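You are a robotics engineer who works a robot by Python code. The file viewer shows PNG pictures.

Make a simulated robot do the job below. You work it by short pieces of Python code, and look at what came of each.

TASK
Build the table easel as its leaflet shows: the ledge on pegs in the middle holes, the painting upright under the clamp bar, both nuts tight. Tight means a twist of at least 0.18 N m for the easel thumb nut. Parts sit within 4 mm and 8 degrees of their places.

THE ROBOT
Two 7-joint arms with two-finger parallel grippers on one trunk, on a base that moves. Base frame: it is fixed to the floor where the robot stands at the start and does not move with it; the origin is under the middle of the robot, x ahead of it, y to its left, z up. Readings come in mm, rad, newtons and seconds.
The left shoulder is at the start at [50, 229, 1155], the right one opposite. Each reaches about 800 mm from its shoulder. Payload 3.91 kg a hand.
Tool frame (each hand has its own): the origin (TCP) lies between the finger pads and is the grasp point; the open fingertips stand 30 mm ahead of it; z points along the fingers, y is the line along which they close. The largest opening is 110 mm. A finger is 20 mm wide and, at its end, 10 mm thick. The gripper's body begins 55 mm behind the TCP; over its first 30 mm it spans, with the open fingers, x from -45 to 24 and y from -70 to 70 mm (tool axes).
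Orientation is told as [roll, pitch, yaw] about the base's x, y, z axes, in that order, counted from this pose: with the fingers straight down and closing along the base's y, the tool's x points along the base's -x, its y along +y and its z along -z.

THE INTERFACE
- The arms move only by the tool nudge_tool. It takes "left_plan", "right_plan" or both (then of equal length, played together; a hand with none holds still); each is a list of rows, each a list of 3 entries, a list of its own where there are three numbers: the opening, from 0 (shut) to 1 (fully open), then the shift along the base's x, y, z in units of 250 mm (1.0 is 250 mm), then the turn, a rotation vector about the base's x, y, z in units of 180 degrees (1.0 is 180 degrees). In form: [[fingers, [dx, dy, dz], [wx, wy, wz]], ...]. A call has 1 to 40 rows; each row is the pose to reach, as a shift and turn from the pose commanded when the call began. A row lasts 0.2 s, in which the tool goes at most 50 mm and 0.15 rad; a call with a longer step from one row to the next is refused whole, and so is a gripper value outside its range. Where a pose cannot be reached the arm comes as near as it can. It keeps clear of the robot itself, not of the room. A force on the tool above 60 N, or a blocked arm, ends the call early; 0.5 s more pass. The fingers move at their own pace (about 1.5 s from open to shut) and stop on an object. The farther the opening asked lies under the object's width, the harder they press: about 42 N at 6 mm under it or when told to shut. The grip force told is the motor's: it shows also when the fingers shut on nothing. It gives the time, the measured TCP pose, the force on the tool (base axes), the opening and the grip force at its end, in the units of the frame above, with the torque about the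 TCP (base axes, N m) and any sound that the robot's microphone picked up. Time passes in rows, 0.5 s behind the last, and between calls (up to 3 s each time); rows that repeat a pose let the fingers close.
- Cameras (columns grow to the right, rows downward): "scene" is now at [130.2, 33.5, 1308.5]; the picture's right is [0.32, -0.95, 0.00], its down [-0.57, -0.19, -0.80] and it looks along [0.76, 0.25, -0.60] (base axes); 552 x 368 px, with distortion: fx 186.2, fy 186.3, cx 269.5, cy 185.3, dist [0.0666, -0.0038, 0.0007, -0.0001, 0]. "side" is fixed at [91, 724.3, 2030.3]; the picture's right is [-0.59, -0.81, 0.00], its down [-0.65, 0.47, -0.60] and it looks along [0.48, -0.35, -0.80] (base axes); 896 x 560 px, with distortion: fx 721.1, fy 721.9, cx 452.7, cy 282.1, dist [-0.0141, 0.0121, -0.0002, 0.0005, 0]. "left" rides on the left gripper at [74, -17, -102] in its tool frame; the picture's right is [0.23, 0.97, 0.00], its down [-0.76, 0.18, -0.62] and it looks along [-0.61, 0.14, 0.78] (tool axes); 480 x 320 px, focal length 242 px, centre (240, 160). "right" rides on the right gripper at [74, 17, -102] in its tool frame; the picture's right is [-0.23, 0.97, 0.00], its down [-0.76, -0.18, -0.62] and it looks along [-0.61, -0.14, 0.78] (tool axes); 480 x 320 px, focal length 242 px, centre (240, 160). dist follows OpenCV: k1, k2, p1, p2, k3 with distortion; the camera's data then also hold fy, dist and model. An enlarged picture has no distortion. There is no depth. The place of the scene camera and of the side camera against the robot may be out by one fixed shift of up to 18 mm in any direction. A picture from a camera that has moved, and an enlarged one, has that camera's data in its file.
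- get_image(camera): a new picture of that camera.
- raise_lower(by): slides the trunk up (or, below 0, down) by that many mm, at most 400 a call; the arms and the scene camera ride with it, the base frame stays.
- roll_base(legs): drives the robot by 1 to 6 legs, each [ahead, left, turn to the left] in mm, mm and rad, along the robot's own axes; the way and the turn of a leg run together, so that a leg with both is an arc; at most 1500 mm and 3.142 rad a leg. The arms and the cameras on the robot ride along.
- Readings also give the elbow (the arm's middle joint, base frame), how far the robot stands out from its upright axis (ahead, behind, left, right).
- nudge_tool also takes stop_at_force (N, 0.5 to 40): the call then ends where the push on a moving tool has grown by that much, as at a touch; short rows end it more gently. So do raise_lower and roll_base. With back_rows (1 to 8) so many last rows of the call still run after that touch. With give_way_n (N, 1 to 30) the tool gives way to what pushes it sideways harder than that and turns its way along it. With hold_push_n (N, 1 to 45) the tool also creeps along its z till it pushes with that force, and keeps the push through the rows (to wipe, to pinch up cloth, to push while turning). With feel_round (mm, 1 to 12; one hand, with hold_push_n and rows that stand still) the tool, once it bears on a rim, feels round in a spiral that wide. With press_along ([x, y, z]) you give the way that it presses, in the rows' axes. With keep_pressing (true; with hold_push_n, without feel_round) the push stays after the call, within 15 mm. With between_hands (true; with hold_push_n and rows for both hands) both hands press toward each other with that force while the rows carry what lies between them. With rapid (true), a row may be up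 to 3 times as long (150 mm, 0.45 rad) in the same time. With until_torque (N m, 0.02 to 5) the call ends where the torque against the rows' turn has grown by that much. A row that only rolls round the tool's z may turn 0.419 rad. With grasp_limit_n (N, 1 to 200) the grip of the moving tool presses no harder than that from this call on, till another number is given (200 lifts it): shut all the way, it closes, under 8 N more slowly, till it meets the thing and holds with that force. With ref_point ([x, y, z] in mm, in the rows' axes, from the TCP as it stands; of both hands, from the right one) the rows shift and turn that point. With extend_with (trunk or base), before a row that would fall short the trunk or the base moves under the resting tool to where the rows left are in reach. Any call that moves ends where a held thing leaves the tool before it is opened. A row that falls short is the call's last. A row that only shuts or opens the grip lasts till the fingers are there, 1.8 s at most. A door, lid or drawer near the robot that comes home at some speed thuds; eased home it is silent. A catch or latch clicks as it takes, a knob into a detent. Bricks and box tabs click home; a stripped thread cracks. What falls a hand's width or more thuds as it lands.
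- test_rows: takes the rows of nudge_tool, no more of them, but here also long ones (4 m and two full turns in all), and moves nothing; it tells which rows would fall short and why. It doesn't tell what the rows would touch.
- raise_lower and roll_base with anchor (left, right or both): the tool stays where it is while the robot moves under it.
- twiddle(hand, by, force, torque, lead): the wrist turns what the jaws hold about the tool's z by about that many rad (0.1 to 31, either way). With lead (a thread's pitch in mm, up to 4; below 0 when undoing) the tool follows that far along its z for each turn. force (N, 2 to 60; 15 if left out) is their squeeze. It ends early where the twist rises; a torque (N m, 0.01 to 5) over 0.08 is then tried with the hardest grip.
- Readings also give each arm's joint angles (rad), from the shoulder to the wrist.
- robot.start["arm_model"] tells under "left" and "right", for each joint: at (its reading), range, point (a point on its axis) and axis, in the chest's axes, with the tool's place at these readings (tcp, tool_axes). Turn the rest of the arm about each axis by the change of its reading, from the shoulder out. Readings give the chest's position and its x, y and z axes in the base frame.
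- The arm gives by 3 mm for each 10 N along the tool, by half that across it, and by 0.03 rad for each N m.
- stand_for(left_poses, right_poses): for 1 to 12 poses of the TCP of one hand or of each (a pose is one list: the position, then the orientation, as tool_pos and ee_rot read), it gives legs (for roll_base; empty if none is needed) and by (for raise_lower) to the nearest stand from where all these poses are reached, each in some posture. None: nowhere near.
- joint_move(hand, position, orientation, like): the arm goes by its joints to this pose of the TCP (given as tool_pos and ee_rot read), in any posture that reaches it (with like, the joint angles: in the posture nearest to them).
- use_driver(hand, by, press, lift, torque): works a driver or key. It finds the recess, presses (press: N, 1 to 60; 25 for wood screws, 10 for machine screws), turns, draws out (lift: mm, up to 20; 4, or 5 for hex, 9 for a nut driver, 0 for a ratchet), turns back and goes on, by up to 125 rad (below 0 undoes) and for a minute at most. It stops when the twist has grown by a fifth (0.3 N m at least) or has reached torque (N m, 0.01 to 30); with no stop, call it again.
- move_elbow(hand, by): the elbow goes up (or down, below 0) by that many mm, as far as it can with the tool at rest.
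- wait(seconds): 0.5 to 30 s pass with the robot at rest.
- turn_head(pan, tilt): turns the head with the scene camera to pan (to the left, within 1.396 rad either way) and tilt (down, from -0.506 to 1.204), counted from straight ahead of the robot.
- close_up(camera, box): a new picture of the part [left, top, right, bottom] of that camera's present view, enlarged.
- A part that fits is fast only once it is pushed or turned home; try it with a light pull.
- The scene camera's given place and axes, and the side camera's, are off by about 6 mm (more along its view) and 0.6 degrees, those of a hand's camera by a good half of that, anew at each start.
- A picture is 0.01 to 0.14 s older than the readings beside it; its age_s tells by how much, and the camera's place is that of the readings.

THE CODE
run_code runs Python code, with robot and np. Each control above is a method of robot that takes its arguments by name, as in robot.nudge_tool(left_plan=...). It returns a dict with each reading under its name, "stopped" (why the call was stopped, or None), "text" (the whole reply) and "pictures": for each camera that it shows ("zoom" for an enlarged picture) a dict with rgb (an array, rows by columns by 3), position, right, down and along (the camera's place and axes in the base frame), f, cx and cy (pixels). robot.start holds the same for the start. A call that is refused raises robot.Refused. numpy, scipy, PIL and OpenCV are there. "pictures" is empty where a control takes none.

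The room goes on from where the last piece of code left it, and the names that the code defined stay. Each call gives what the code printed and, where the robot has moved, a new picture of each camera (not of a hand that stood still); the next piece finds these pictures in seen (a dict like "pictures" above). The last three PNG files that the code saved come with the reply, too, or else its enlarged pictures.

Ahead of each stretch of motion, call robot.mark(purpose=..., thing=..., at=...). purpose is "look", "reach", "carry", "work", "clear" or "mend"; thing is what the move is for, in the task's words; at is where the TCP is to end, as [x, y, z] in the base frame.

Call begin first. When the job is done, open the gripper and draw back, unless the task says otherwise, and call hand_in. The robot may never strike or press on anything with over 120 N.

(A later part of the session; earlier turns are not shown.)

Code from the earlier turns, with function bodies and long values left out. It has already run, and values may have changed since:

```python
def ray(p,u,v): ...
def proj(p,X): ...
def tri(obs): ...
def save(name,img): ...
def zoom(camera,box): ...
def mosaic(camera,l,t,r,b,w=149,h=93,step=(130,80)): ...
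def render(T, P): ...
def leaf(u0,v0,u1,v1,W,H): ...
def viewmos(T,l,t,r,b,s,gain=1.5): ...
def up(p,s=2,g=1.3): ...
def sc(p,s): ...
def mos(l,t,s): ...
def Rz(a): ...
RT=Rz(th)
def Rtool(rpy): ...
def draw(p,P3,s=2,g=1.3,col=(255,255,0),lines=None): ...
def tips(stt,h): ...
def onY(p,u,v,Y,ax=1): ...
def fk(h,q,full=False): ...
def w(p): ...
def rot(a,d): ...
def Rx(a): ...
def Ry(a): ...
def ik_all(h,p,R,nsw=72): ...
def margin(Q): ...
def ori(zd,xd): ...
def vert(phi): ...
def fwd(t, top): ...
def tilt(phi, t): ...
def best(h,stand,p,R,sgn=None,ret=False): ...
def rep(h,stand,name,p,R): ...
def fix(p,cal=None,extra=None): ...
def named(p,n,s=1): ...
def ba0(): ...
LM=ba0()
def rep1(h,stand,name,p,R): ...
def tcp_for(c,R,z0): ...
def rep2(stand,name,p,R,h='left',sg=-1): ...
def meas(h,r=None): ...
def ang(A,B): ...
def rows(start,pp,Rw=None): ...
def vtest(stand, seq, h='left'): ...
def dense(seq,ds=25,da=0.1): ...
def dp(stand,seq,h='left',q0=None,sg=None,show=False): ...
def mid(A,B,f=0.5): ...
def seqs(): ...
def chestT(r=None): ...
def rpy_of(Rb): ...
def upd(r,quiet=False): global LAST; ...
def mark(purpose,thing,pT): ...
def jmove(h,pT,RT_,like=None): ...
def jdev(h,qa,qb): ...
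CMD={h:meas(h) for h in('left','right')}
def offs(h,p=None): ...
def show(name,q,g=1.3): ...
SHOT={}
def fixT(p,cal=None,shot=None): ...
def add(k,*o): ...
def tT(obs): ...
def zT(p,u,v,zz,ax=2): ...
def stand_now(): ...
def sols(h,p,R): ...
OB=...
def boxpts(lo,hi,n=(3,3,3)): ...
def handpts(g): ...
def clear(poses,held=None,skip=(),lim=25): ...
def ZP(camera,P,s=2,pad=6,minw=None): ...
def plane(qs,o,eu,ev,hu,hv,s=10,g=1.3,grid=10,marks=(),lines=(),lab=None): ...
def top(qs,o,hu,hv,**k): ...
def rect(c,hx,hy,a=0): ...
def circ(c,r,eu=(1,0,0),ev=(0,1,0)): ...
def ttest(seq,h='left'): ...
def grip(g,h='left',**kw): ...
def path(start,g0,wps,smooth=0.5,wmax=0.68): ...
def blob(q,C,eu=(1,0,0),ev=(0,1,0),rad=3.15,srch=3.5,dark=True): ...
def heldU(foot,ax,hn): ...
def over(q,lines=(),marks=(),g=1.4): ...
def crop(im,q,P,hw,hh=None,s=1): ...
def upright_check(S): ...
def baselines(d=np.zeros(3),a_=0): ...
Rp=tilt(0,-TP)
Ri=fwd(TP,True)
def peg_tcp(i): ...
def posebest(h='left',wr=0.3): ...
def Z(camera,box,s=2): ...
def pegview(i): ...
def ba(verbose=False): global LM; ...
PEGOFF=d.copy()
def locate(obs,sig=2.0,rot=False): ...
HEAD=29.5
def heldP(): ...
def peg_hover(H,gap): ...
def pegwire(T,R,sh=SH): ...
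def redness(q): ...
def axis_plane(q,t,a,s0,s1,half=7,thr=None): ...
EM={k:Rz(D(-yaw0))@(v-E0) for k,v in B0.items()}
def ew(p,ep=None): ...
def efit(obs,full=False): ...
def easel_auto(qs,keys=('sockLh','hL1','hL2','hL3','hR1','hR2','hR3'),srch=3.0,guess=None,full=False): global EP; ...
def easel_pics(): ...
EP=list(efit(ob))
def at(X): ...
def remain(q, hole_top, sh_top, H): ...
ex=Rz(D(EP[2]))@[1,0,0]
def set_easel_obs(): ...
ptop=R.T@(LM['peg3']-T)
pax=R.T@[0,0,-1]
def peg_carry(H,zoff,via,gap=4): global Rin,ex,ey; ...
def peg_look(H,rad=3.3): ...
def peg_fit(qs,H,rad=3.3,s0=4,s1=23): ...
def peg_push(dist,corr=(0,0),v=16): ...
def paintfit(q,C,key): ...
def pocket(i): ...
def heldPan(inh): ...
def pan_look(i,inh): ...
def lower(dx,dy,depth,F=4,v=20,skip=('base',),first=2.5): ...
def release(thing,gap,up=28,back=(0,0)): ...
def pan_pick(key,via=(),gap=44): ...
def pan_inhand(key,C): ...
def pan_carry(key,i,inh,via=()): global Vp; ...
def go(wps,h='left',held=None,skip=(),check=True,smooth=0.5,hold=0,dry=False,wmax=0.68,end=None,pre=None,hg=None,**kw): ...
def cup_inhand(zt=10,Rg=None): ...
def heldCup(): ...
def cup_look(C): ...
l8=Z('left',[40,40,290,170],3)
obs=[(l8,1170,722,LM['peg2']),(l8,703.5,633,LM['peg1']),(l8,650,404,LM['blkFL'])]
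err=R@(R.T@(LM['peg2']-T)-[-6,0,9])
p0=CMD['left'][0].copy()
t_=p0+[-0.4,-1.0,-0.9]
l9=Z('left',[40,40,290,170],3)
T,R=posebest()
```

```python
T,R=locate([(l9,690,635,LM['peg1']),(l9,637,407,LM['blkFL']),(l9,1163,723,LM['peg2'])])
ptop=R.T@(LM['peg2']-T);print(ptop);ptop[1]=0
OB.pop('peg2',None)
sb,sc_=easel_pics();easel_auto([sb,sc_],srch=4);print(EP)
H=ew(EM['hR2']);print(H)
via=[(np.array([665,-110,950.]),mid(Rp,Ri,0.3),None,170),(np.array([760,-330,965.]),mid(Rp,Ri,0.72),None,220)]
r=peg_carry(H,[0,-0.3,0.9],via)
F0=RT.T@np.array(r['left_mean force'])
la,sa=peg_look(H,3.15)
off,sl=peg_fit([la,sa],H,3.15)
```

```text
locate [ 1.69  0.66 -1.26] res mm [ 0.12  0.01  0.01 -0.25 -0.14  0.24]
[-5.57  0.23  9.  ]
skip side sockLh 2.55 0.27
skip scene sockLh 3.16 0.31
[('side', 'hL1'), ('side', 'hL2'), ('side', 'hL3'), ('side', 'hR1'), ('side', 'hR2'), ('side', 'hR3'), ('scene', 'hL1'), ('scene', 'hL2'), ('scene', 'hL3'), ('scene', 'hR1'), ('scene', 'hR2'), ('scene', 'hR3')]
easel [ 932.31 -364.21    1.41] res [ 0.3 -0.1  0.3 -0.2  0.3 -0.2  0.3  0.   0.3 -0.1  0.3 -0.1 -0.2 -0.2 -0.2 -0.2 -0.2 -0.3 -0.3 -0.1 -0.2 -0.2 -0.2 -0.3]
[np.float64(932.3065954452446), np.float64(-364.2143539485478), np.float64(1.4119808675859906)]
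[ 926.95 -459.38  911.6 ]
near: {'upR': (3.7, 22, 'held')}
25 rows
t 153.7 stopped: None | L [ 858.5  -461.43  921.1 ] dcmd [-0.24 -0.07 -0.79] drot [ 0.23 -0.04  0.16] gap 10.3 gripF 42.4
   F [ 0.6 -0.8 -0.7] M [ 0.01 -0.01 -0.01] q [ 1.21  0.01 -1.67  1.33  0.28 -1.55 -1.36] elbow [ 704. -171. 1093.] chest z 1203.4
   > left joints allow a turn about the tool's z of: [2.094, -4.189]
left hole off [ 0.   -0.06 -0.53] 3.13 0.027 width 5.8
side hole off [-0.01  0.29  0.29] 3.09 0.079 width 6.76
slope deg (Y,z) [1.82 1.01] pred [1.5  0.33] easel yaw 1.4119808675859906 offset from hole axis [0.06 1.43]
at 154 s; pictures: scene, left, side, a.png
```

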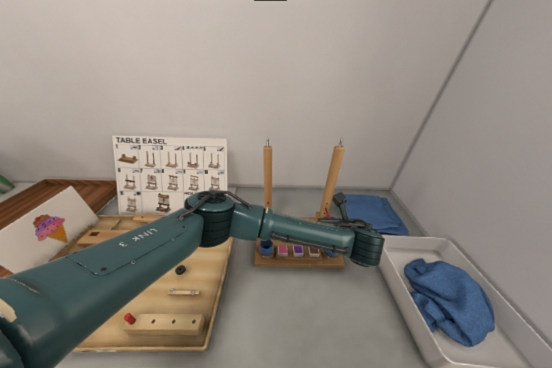

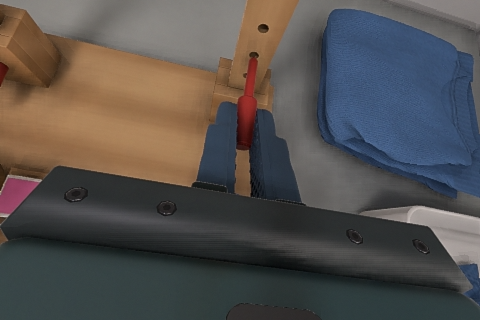

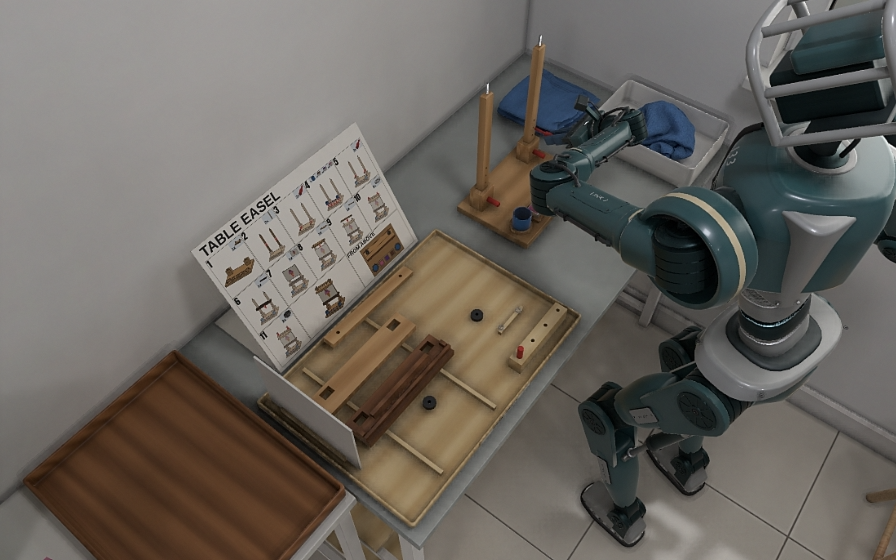

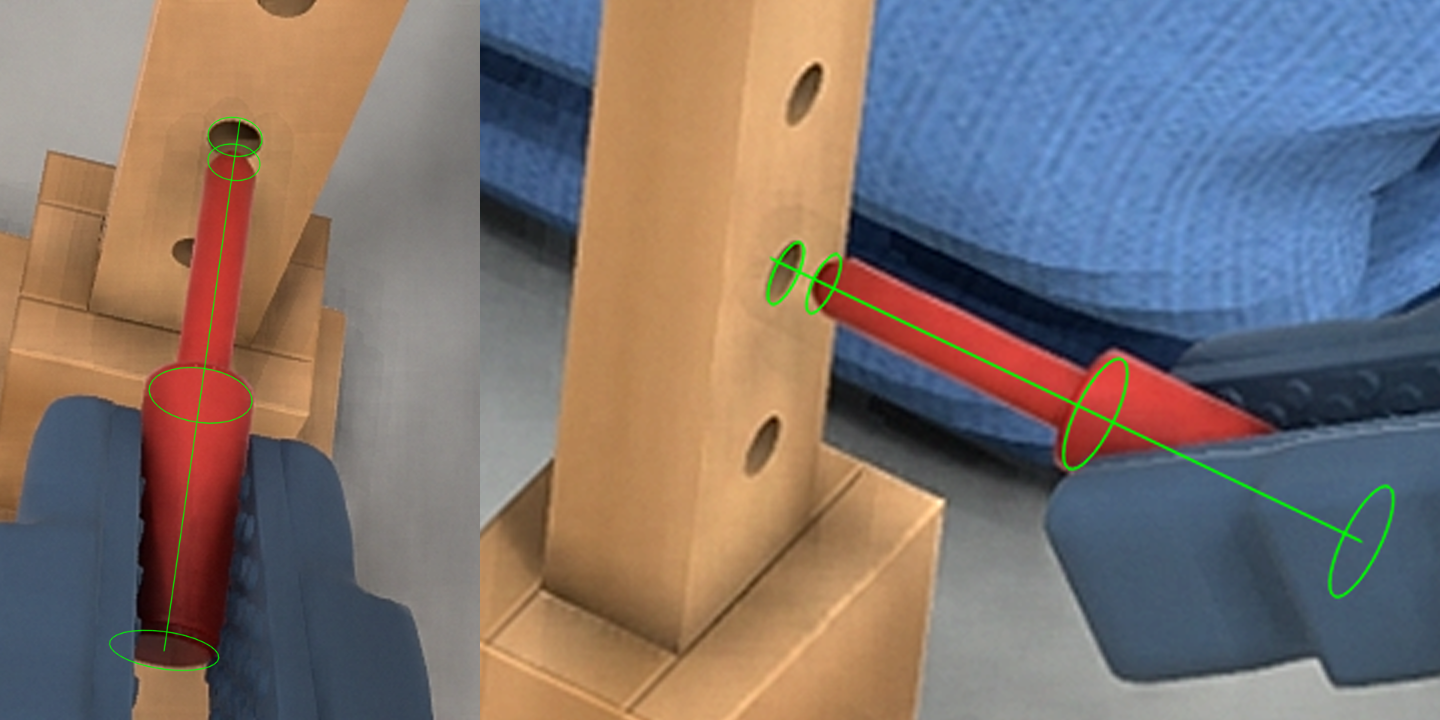

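```python
for i in range(2):
    la=Z('left',[205,30,305,160],3);sa=ZP('side',[H-[25,0,0]],2)
    off,sl=peg_fit([la,sa],H,3.15)
print(F0)
```

```text
left hole off [ 0.   -0.07 -0.54] 3.13 0.023 width 5.8
side hole off [-0.01  0.29  0.29] 3.09 0.092 width 6.72
slope deg (Y,z) [1.77 0.9 ] pred [1.5  0.33] easel yaw 1.4119808675859906 offset from hole axis [0.06 1.43]
left hole off [ 0.   -0.07 -0.54] 3.13 0.026 width 5.78
side hole off [-0.01  0.29  0.29] 3.09 0.098 width 6.74
slope deg (Y,z) [1.99 1.01] pred [1.5  0.33] easel yaw 1.4119808675859906 offset from hole axis [0.1  1.45]
[-0.04  0.13  0.03]
at 154 s; pictures: 370_zoom.png, 371_zoom.png, 373_zoom.png
```

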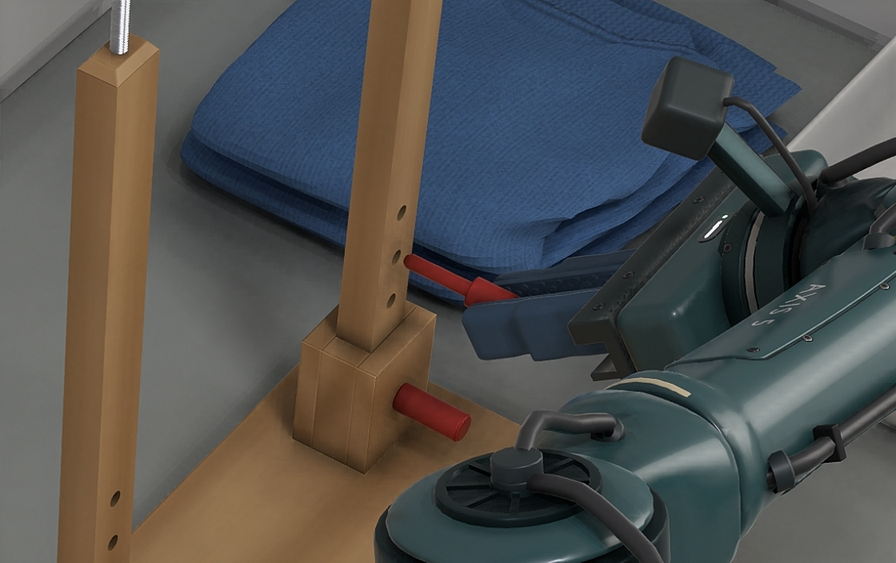

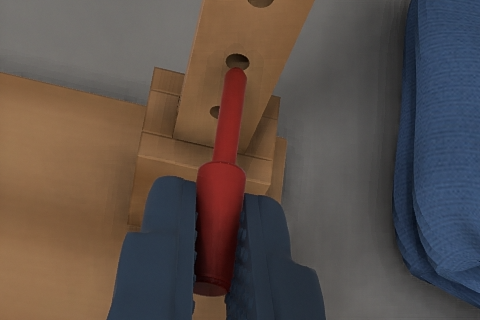

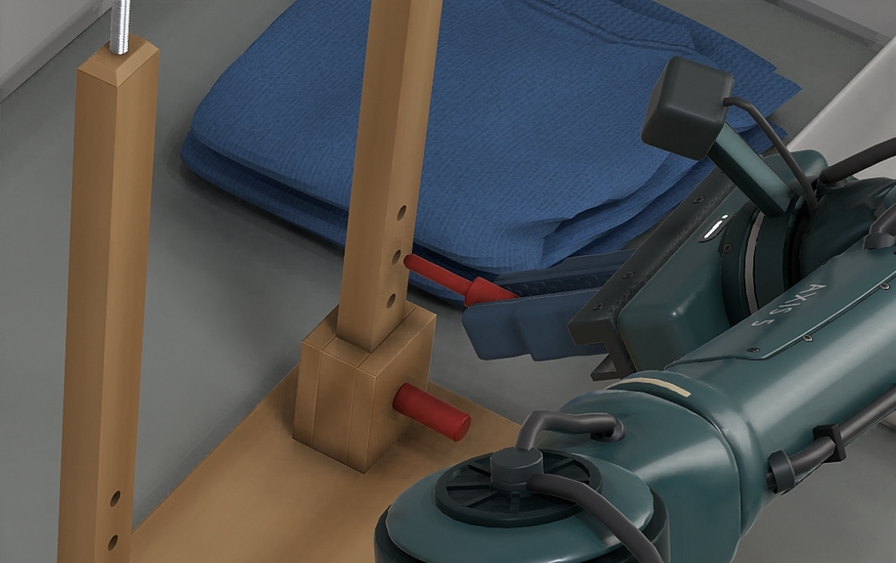

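```python
mark('work','peg',CMD['left'][0]+ex*34.5)
hq=peg_push(20,(-0.07,-1.5))
```

```text
11 rows
t 156.0 stopped: None | L [ 878.34 -461.36  919.7 ] dcmd [-0.4  -0.43 -0.69] drot [ 0.17 -0.1   0.  ] gap 10.3 gripF 42.1
   F [-1.26 -1.09 -0.3 ] M [-0.04  0.01 -0.08] q [ 1.21  0.02 -1.67  1.27  0.28 -1.49 -1.39] elbow [ 708. -169. 1092.] chest z 1203.4
   > left joints allow a turn about the tool's z of: [2.094, -4.538]
meanF [-0.92 -1.22  0.05] free [-0.04  0.13  0.03]
skip side sockLh 3.14 0.38
skip scene sockLh 3.17 0.3
skip scene hL1 3.31 0.25
skip scene hL2 3.31 0.34
skip scene hR1 3.05 0.27
[('side', 'hL1'), ('side', 'hL2'), ('side', 'hL3'), ('side', 'hR1'), ('side', 'hR2'), ('side', 'hR3'), ('scene', 'hL3'), ('scene', 'hR2'), ('scene', 'hR3')]
easel [ 932.7  -363.84    1.62] res [ 0.1  0.1  0.1 -0.   0.1 -0.1  0.   0.   0.2 -0.1  0.4 -0.1 -0.5 -0.4 -0.2 -0.4  0.  -0.2]
at 156 s; pictures: scene, left, side, b.png
```

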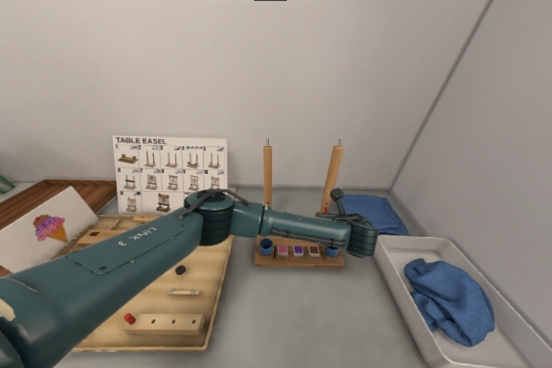

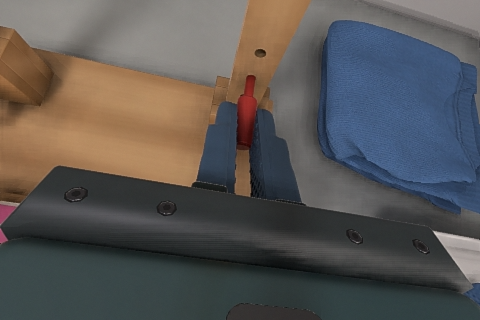

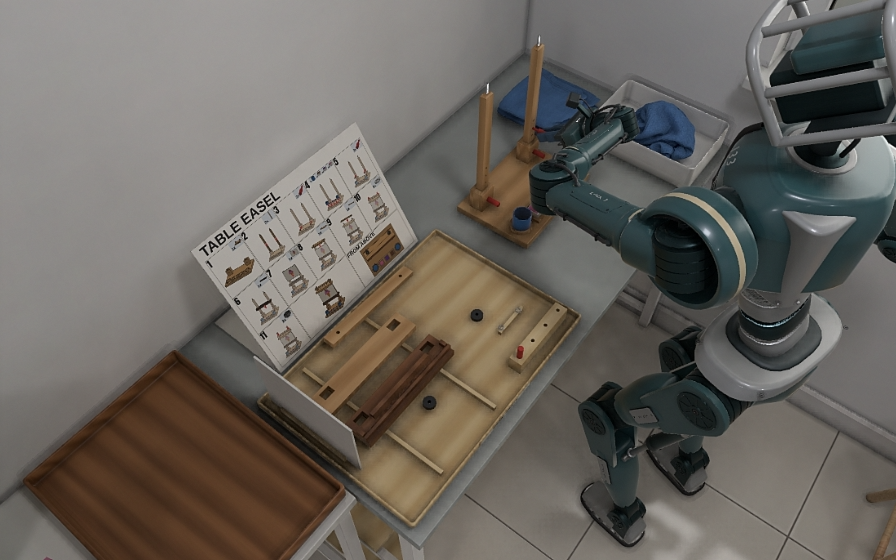

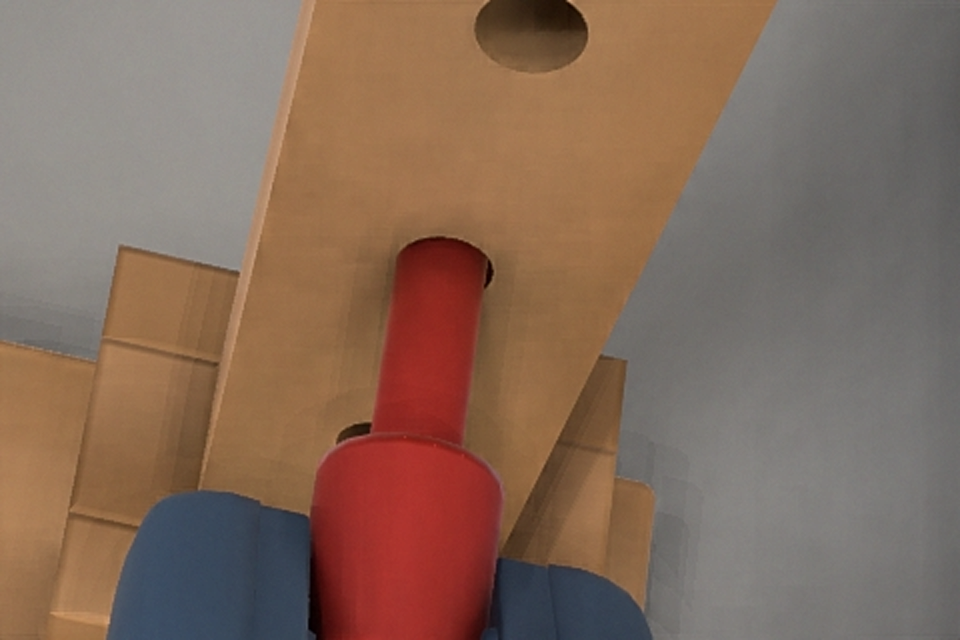

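```python
rem,chk=remain(hq,(444,237),(408,433),H);print(rem,chk)
hq=peg_push(rem+0.3,(-0.55,0))
```

```text
15.909494640972866 0.4353192435820574
10 rows
t 158.1 stopped: None | L [ 894.27 -461.8   920.5 ] dcmd [-0.69 -0.72  0.11] drot [ 0.17 -0.22  0.12] gap 10.3 gripF 41.9
   F [-1.97  0.38  1.3 ] M [-0.01 -0.05 -0.01] q [ 1.22  0.01 -1.66  1.21  0.29 -1.45 -1.41] elbow [ 705. -174. 1095.] chest z 1203.4
   > left joints allow a turn about the tool's z of: [2.094, -4.712]
meanF [-1.77  0.35  2.49] free [-0.04  0.13  0.03]
skip side sockLh 3.18 0.43
skip side hR1 2.88 0.15
skip side hR2 3.51 0.26
skip scene hL1 2.79 0.32
skip scene hL2 3.07 0.34
skip scene hL3 3.55 0.28
skip scene hR1 3.37 0.23
skip scene hR2 3.45 0.47
[('side', 'hL1'), ('side', 'hL2'), ('side', 'hL3'), ('side', 'hR3'), ('scene', 'sockLh'), ('scene', 'hR3')]
easel [ 932.88 -364.23    1.51] res [ 0.  -0.3  0.  -0.4  0.  -0.4  0.2  0.2 -0.2  1.6 -0.5 -0.2]
at 158 s; pictures: scene, left, side, b.png
```

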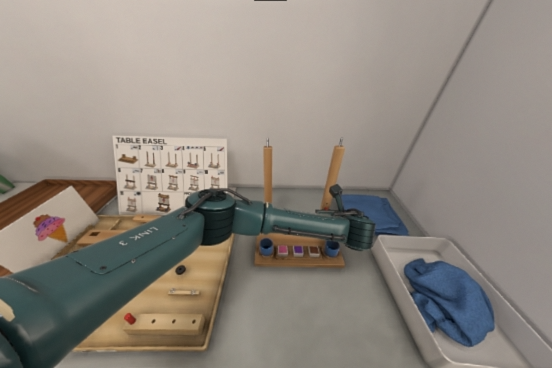

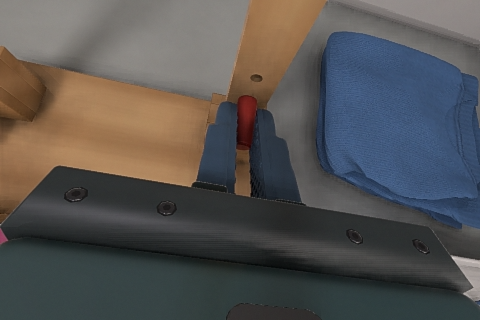

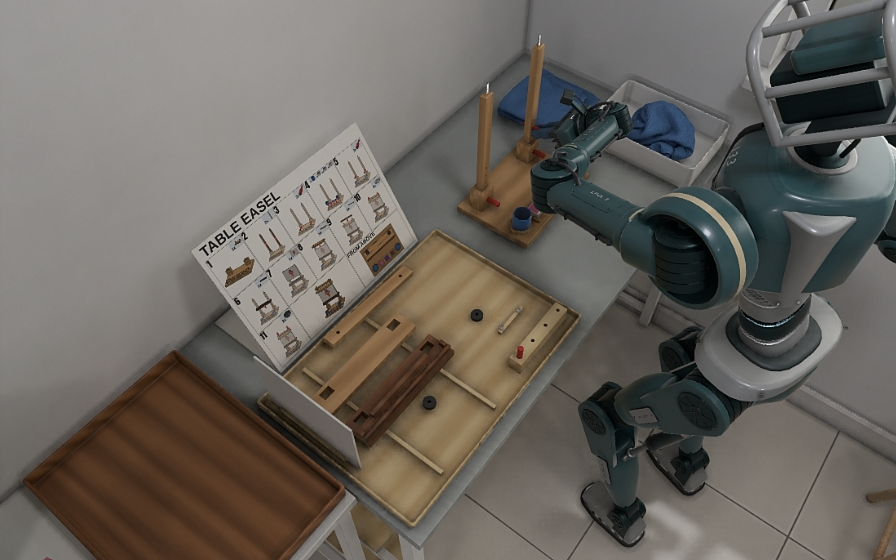

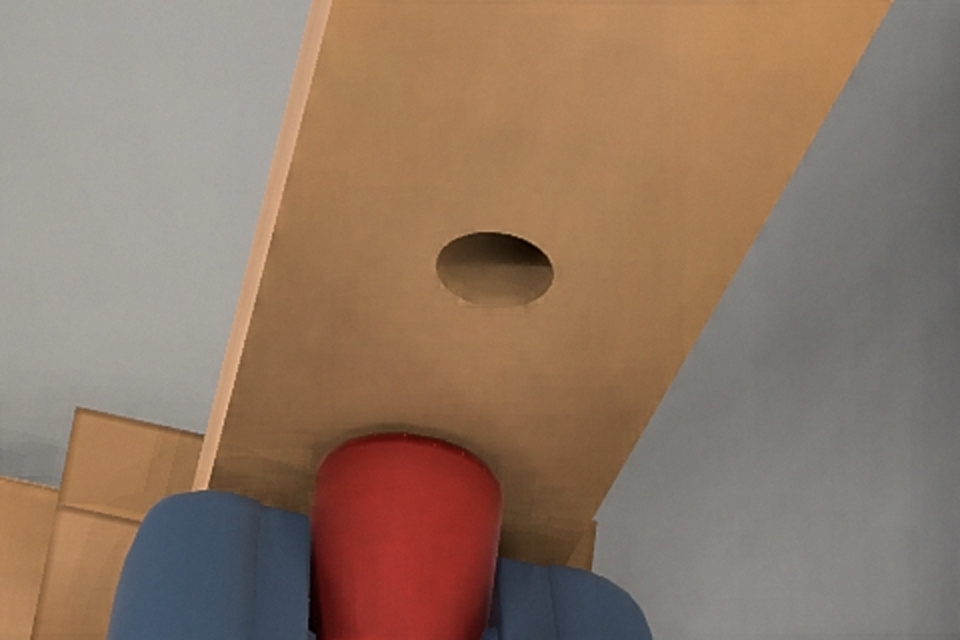

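```python
def gap_by_h3(hq,h3px,shpx):
    f=fixT(hq);o,d1=ray(f,*h3px);_,d2=ray(f,*shpx);T,R=f['toolf']
    zc=(T+R@(ptop+pax*HEAD))[2]
    A=o+d1*(zc+22-o[2])/d1[2];B=o+d2*(zc+5.6-o[2])/d2[2];return A[0]-B[0]
print(gap_by_h3(hq,(495,269),(408,433)))
sa=ZP('side',[H],2);save('a.png',crop(over(sa,[],g=1.6),sa,H,200,150,4))
```

```text
0.6060919163013523
at 158 s; pictures: a.png
```

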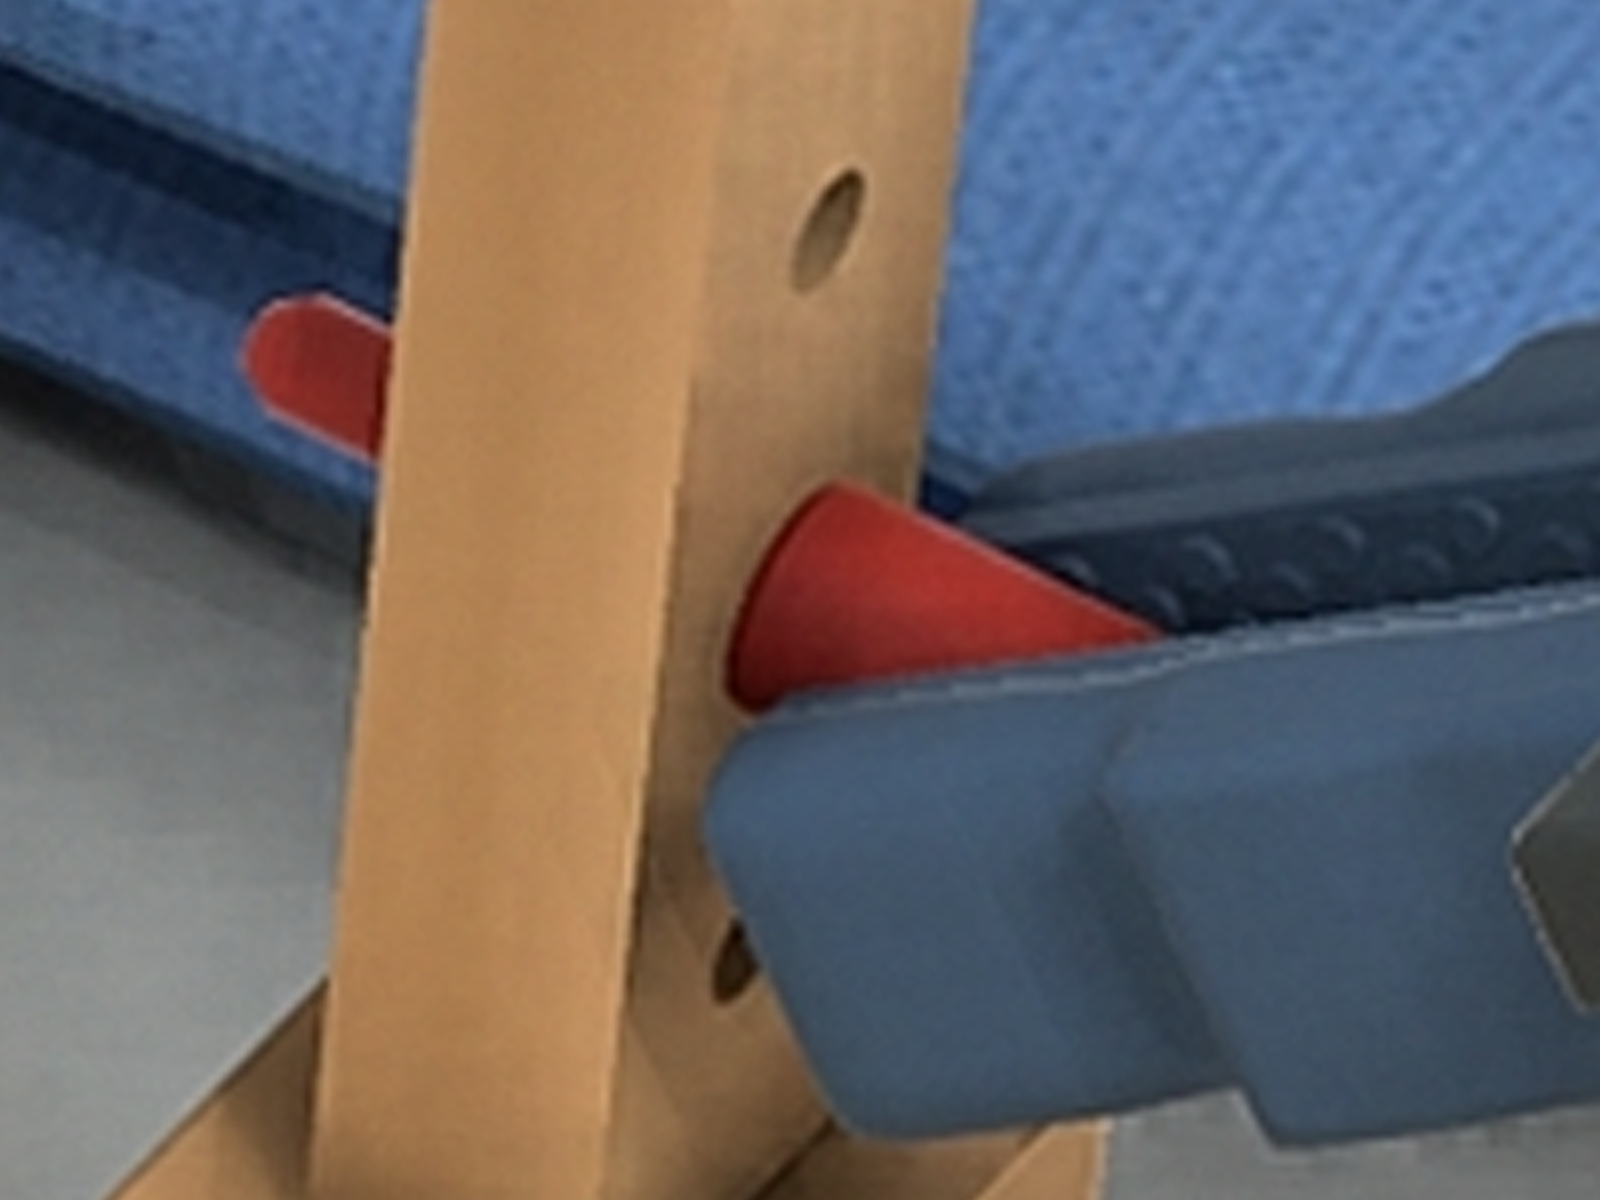

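```python
p0,R0=CMD['left'];t_=p0+[-25,0,30]
mark('clear','peg',t_)
r=go([(t_,R0,28,110)],pre=28,check=False,smooth=0.25,skip=tuple(OB))
OB['pegR2']=(H+[-30,-6,-6],H+[24,6,6])
g=peg_tcp(1)+PEGOFF+[-1.0,-0.6,-0.2];print(g)
p0,R0=CMD['left']
wps=[(np.array([770,-340,975.]),mid(Rp,Ri,0.72),28,200),(np.array([665,-80,955.]),mid(Rp,Ri,0.3),28,220),(g+[0,0,42],Rp,28,170),(g+[0,0,12],Rp,28,70),(g,Rp,28,35)]
mark('reach','peg',g)
r=go(wps,skip=('peg1',),hold=1)
l8=Z('left',[140,20,390,170],3)
save('a.png',over(l8,[circ(LM['peg1'],5.65)]+[circ(LM[k]*[1,1,0]+[0,0,838.4],3.15) for k in('peg2','peg3')]+[circ(LM['blkFL'],1)],g=1.3))
```

```text
5 rows
t 159.7 stopped: None | L [ 868.82 -461.46  950.2 ] dcmd [-1.14 -0.38 -0.19] drot [ 0.17 -0.22  0.12] gap 28.2 gripF 0.0
   F [-1.27  0.27  0.  ] M [-0.01 -0.02 -0.02] q [ 1.25  0.03 -1.63  1.35  0.31 -1.57 -1.41] elbow [ 713. -169. 1105.] chest z 1203.4
   > left joints allow a turn about the tool's z of: [2.094, -4.363]
[635.89  19.56 873.68]
near: {'pegblock': (5.4, 20, (10, 14, 30))}
22 rows
t 164.2 stopped: None | L [636.92  20.76 873.2 ] dcmd [ 1.03  1.2  -0.48] drot [ 0.05  0.06 -0.34] gap 28.2 gripF 0.0
   F [0.32 0.01 0.9 ] M [0.01 0.01 0.02] q [ 0.75  1.46 -1.31  1.96  1.7  -1.54 -2.41] elbow [ 558.  208. 1169.] chest z 1207.6
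   > left joints allow a turn about the tool's z of: [0.524, -5.411]
at 164 s; pictures: scene, left, side, a.png
```

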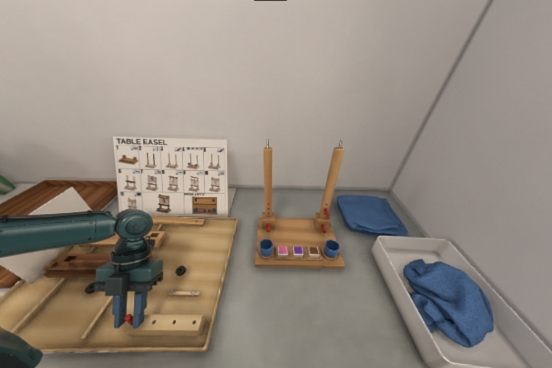

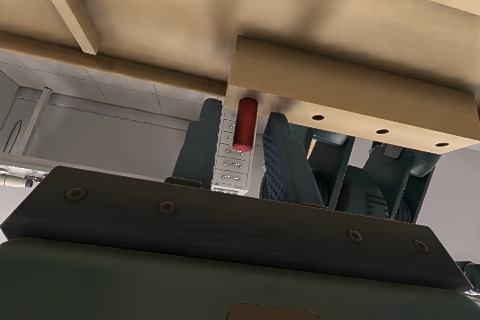

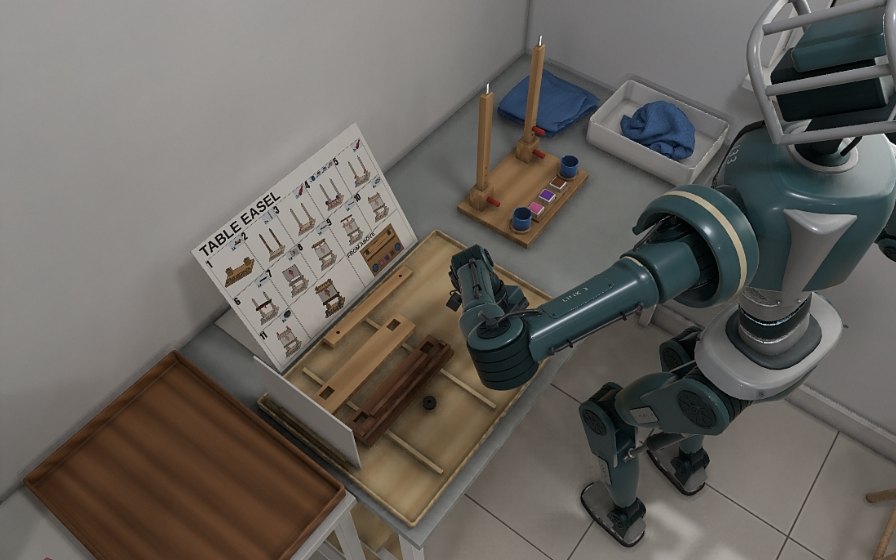

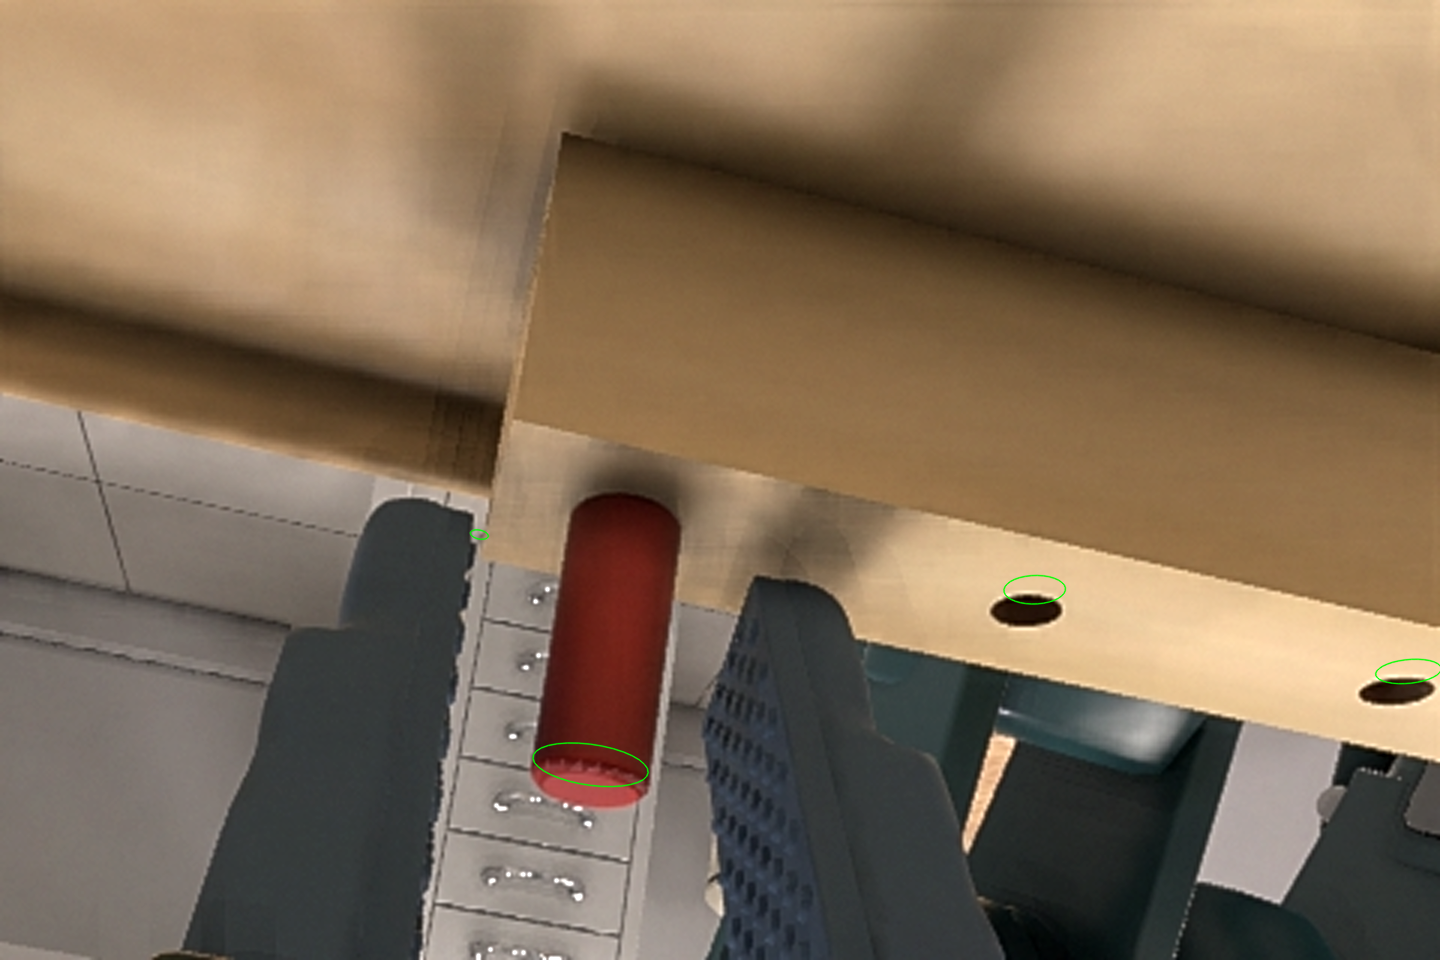

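```python
hole=lambda k: LM[k]*[1,1,0]+[0,0,838.4]
T,R=locate([(l8,590,787,LM['peg1']),(l8,1027,610,hole('peg2')),(l8,1397,691,hole('peg3')),(l8,483,557,LM['blkFL'])])
ptop=R.T@(LM['peg1']-T);print(ptop,R@(ptop-[-5.8,0,9]))
```

```text
locate [ 2.69  0.78 -1.16] res mm [ 0.1  -0.07  0.14  0.15 -0.05  0.   -0.18 -0.11]
[-6.62  1.03 10.13] [-1.32 -1.03 -0.45]
at 164 s; pictures: none, as the robot has not moved
```

```python
p0=CMD['left'][0].copy();t_=p0+[-0.6,-0.9,-0.4]
mark('reach','peg',t_)
r=go([(t_,Rp,18,10)],check=False,smooth=0.2,skip=tuple(OB),end=0)
l9=Z('left',[140,20,390,170],3)
T,R=posebest()
save('a.png',over(l9,[],g=1.3))
```

```text
3 rows
t 165.4 stopped: None | L [634.6   19.26 874.8 ] dcmd [-0.69  0.6   1.52] drot [ 0.14  0.06 -0.41] gap 10.2 gripF 41.5
   F [ 0.12  1.11 -0.3 ] M [-0.01 -0.04 -0.04] q [ 0.75  1.46 -1.31  1.97  1.7  -1.54 -2.4 ] elbow [ 558.  208. 1169.] chest z 1207.6
   > left joints allow a turn about the tool's z of: [0.524, -5.411]
at 165 s; pictures: scene, left, side, a.png
```

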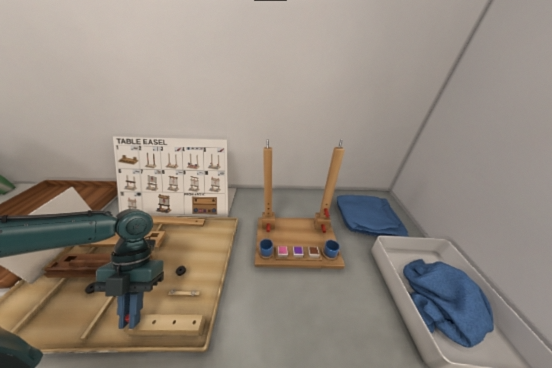

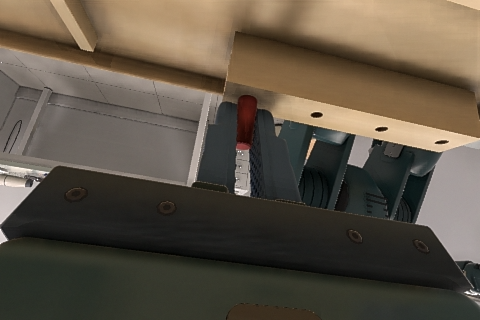

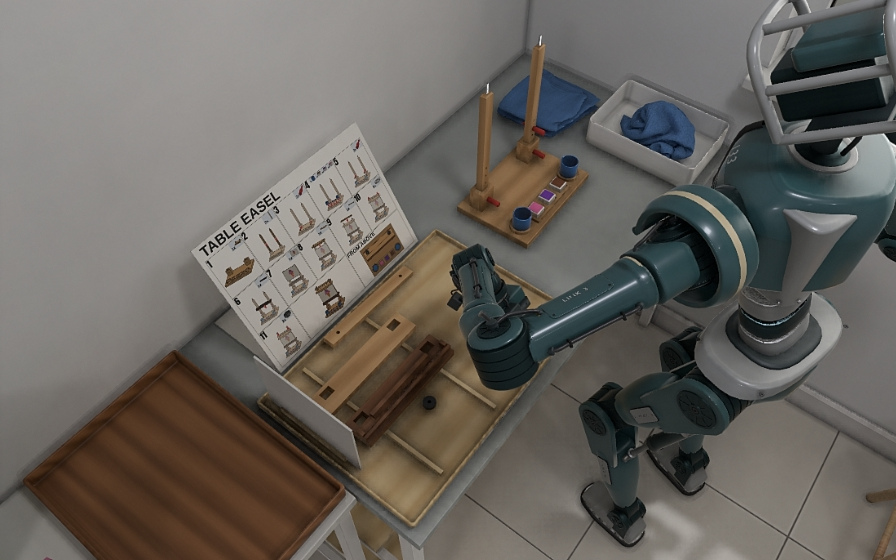

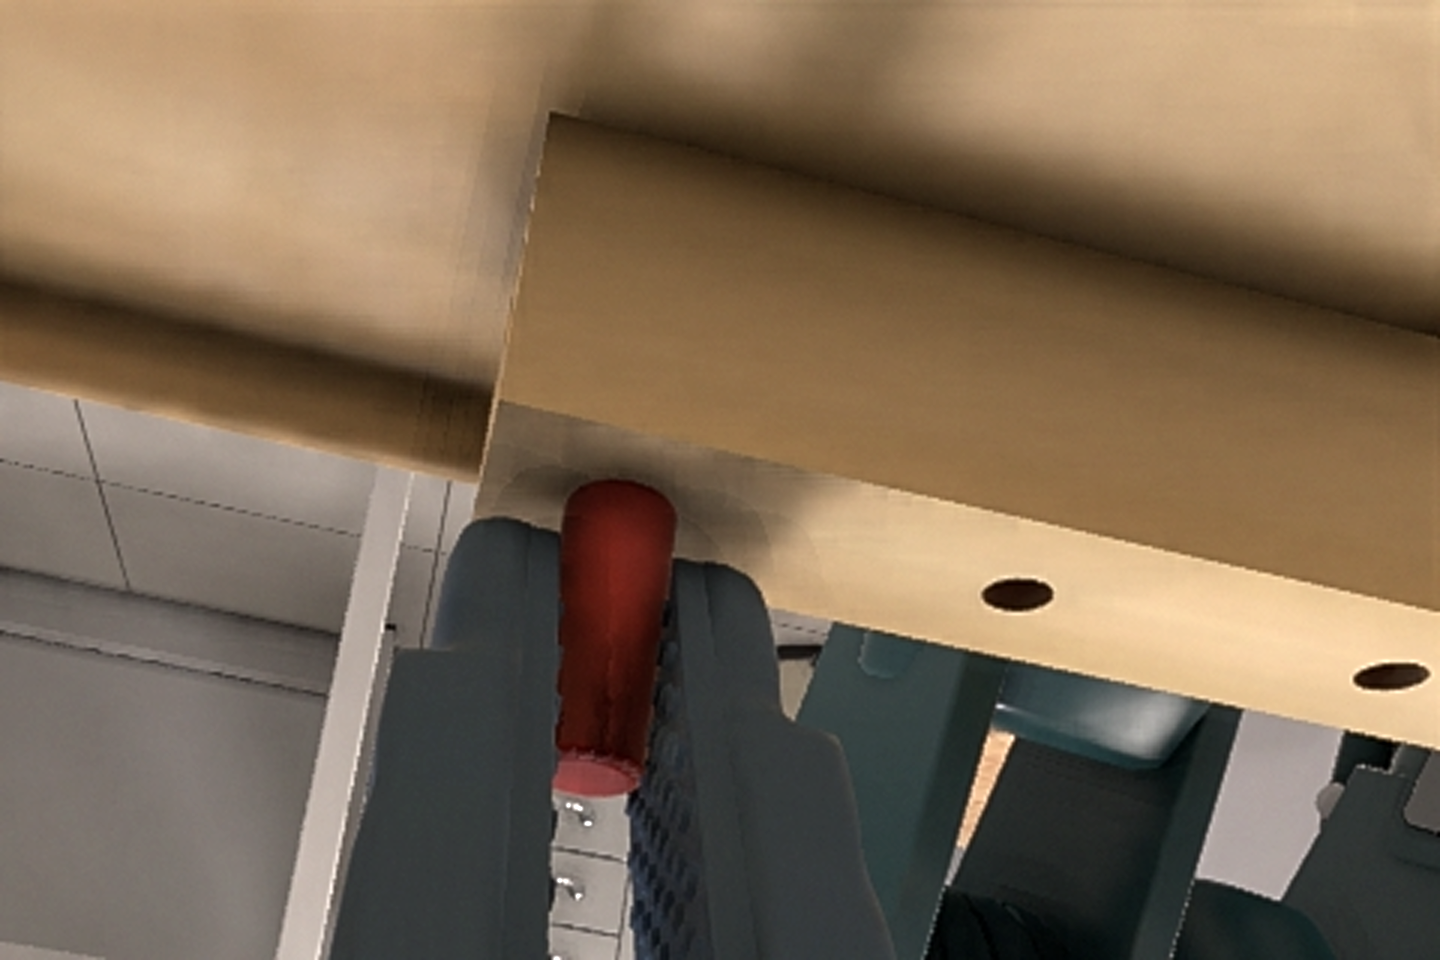

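```python
T,R=locate([(l9,585,774,LM['peg1']),(l9,1018,594,hole('peg2')),(l9,1391,676,hole('peg3'))])
ptop=R.T@(LM['peg1']-T);print(ptop);ptop[1]=0
OB.pop('peg1',None)
sb,sc_=easel_pics();easel_auto([sb,sc_],srch=4);print(EP)
H=ew(EM['hL2']);print(H)
via=[(np.array([665,-40,950.]),mid(Rp,Ri,0.3),None,170),(np.array([750,-190,965.]),mid(Rp,Ri,0.72),None,220)]
r=peg_carry(H,[0,-0.3,0.2],via)
F0=RT.T@np.array(r['left_mean force'])
la,sa=peg_look(H,3.15)
off,sl=peg_fit([la,sa],H,3.15)
```

```text
locate [ 3.3   0.64 -0.  ] res mm [-0.31 -0.43  0.35  0.26 -0.06  0.12]
[-5.43 -0.18 10.95]
skip side sockLh 3.34 0.33
skip side hR2 3.05 0.35
skip scene sockLh 2.88 0.31
skip scene hR2 3.23 0.52
[('side', 'hL1'), ('side', 'hL2'), ('side', 'hL3'), ('side', 'hR1'), ('side', 'hR3'), ('scene', 'hL1'), ('scene', 'hL2'), ('scene', 'hL3'), ('scene', 'hR1'), ('scene', 'hR3')]
easel [ 932.4  -364.2     1.45] res [ 0.3 -0.1  0.3 -0.2  0.3 -0.2  0.2  0.   0.3 -0.1 -0.3 -0.2 -0.2 -0.2 -0.2 -0.3 -0.1 -0.1 -0.3 -0.2]
[np.float64(932.402106181343), np.float64(-364.19617817431015), np.float64(1.4527305124282317)]
[ 922.3  -269.42  911.6 ]
near: {'upL': (3.6, 21, 'held')}
24 rows
t 170.3 stopped: None | L [ 853.45 -271.79  922.3 ] dcmd [ 1.04 -0.29  0.12] drot [ 0.09  0.3  -0.02] gap 10.4 gripF 41.8
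   F [ 0.33 -0.31  0.7 ] M [-0.01 -0.03 -0.01] q [ 0.99  0.63 -1.5   1.96  0.08 -1.58 -1.47] elbow [ 692.   25. 1065.] chest z 1206.9
   > left joints allow a turn about the tool's z of: [2.269, -4.014]
left hole off [-0.01  0.3   1.54] 3.11 0.036 width 5.78
side hole off [-0.01  0.29  0.09] 3.12 0.045 width 5.84
slope deg (Y,z) [1.48 0.23] pred [1.44 0.13] easel yaw 1.4527305124282317 offset from hole axis [-0.65  0.27]
at 170 s; pictures: scene, left, side, a.png
```

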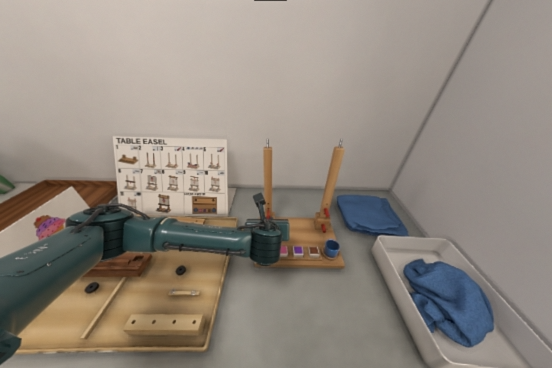

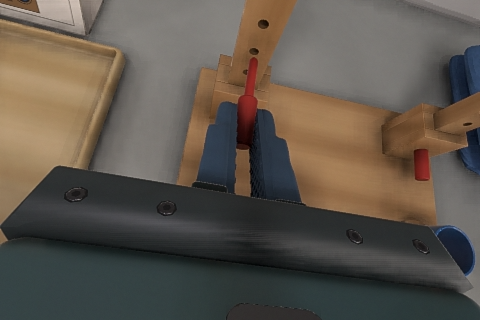

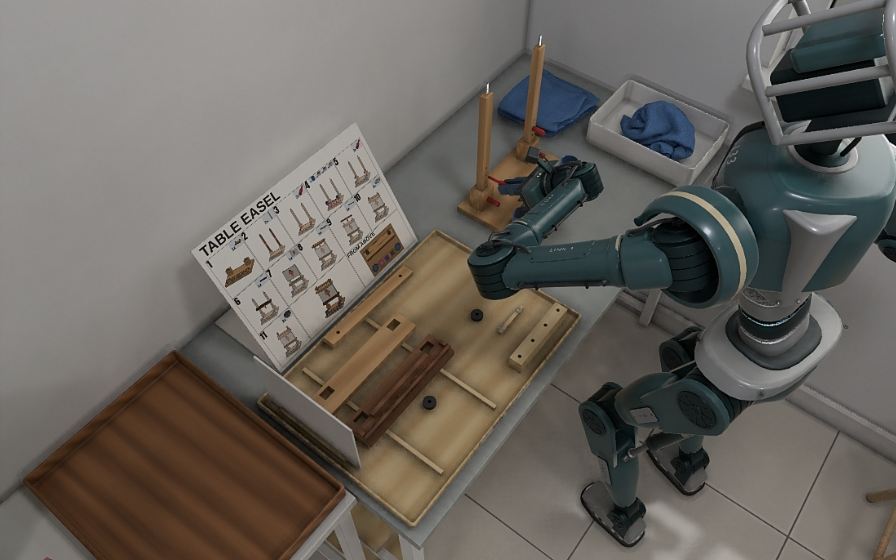

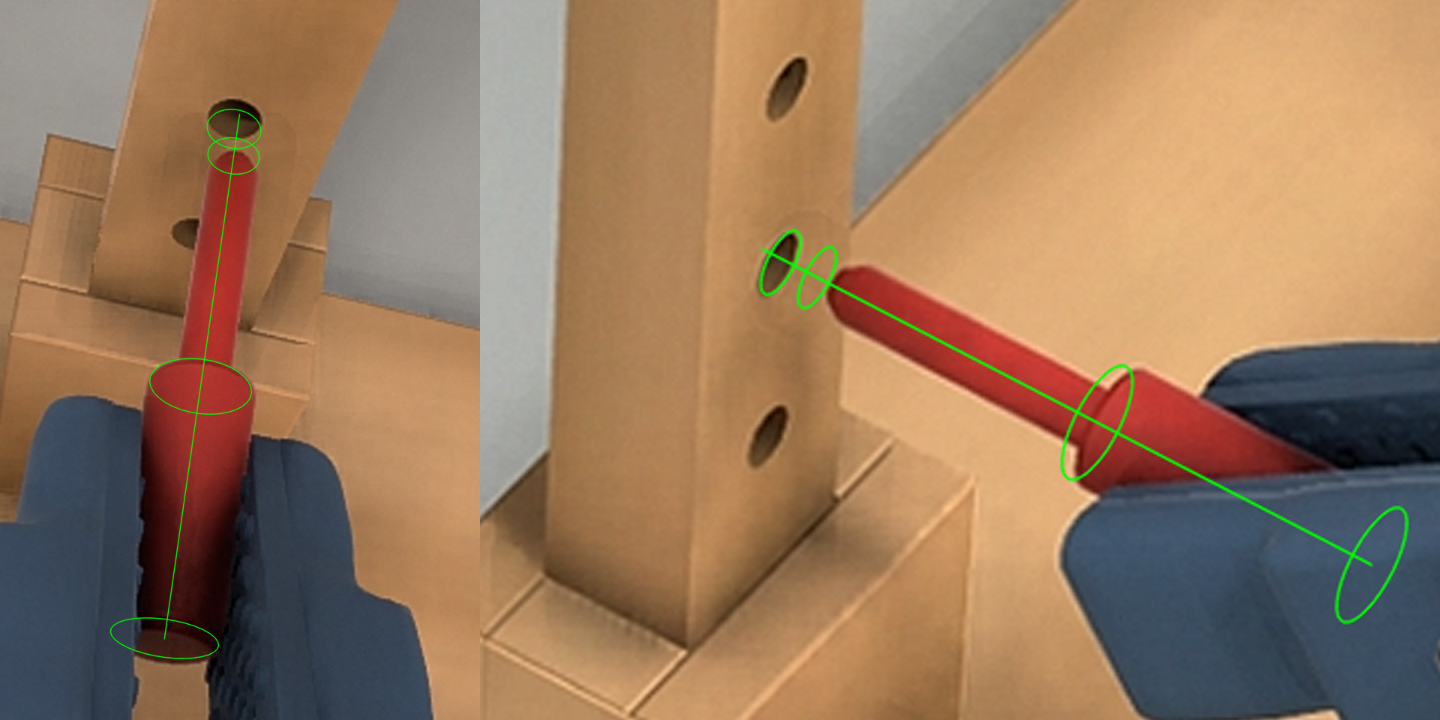

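```python
mark('work','peg',CMD['left'][0]+ex*36.5)
hq=peg_push(22,(0.35,-0.35))
```

```text
12 rows
t 172.8 stopped: None | L [ 872.96 -271.41  922.8 ] dcmd [-1.43 -0.83  0.97] drot [ 0.02  0.35 -0.05] gap 10.4 gripF 41.7
   F [-0.22 -0.04 -1.9 ] M [-0.02  0.11 -0.02] q [ 1.01  0.63 -1.49  1.9   0.1  -1.52 -1.49] elbow [ 696.   24. 1071.] chest z 1206.9
   > left joints allow a turn about the tool's z of: [2.269, -4.189]
meanF [-0.84 -0.06 -1.75] free [ 0.21  0.04 -0.11]
skip side sockLh 3.47 0.43
skip side hR2 2.97 0.38
skip scene sockLh 3.07 0.28
skip scene hL1 3.3 0.54
skip scene hR2 3.12 0.36
[('side', 'hL1'), ('side', 'hL2'), ('side', 'hL3'), ('side', 'hR1'), ('side', 'hR3'), ('scene', 'hL2'), ('scene', 'hL3'), ('scene', 'hR1'), ('scene', 'hR3')]
easel [ 932.99 -364.4     1.18] res [-0.1  0.1 -0.1  0.1  0.1  0.2  0.3 -0.1  0.3 -0.2 -0.1 -0.1 -0.1  0.   0.  -0.2 -0.  -0.3]
at 173 s; pictures: scene, left, side, b.png
```

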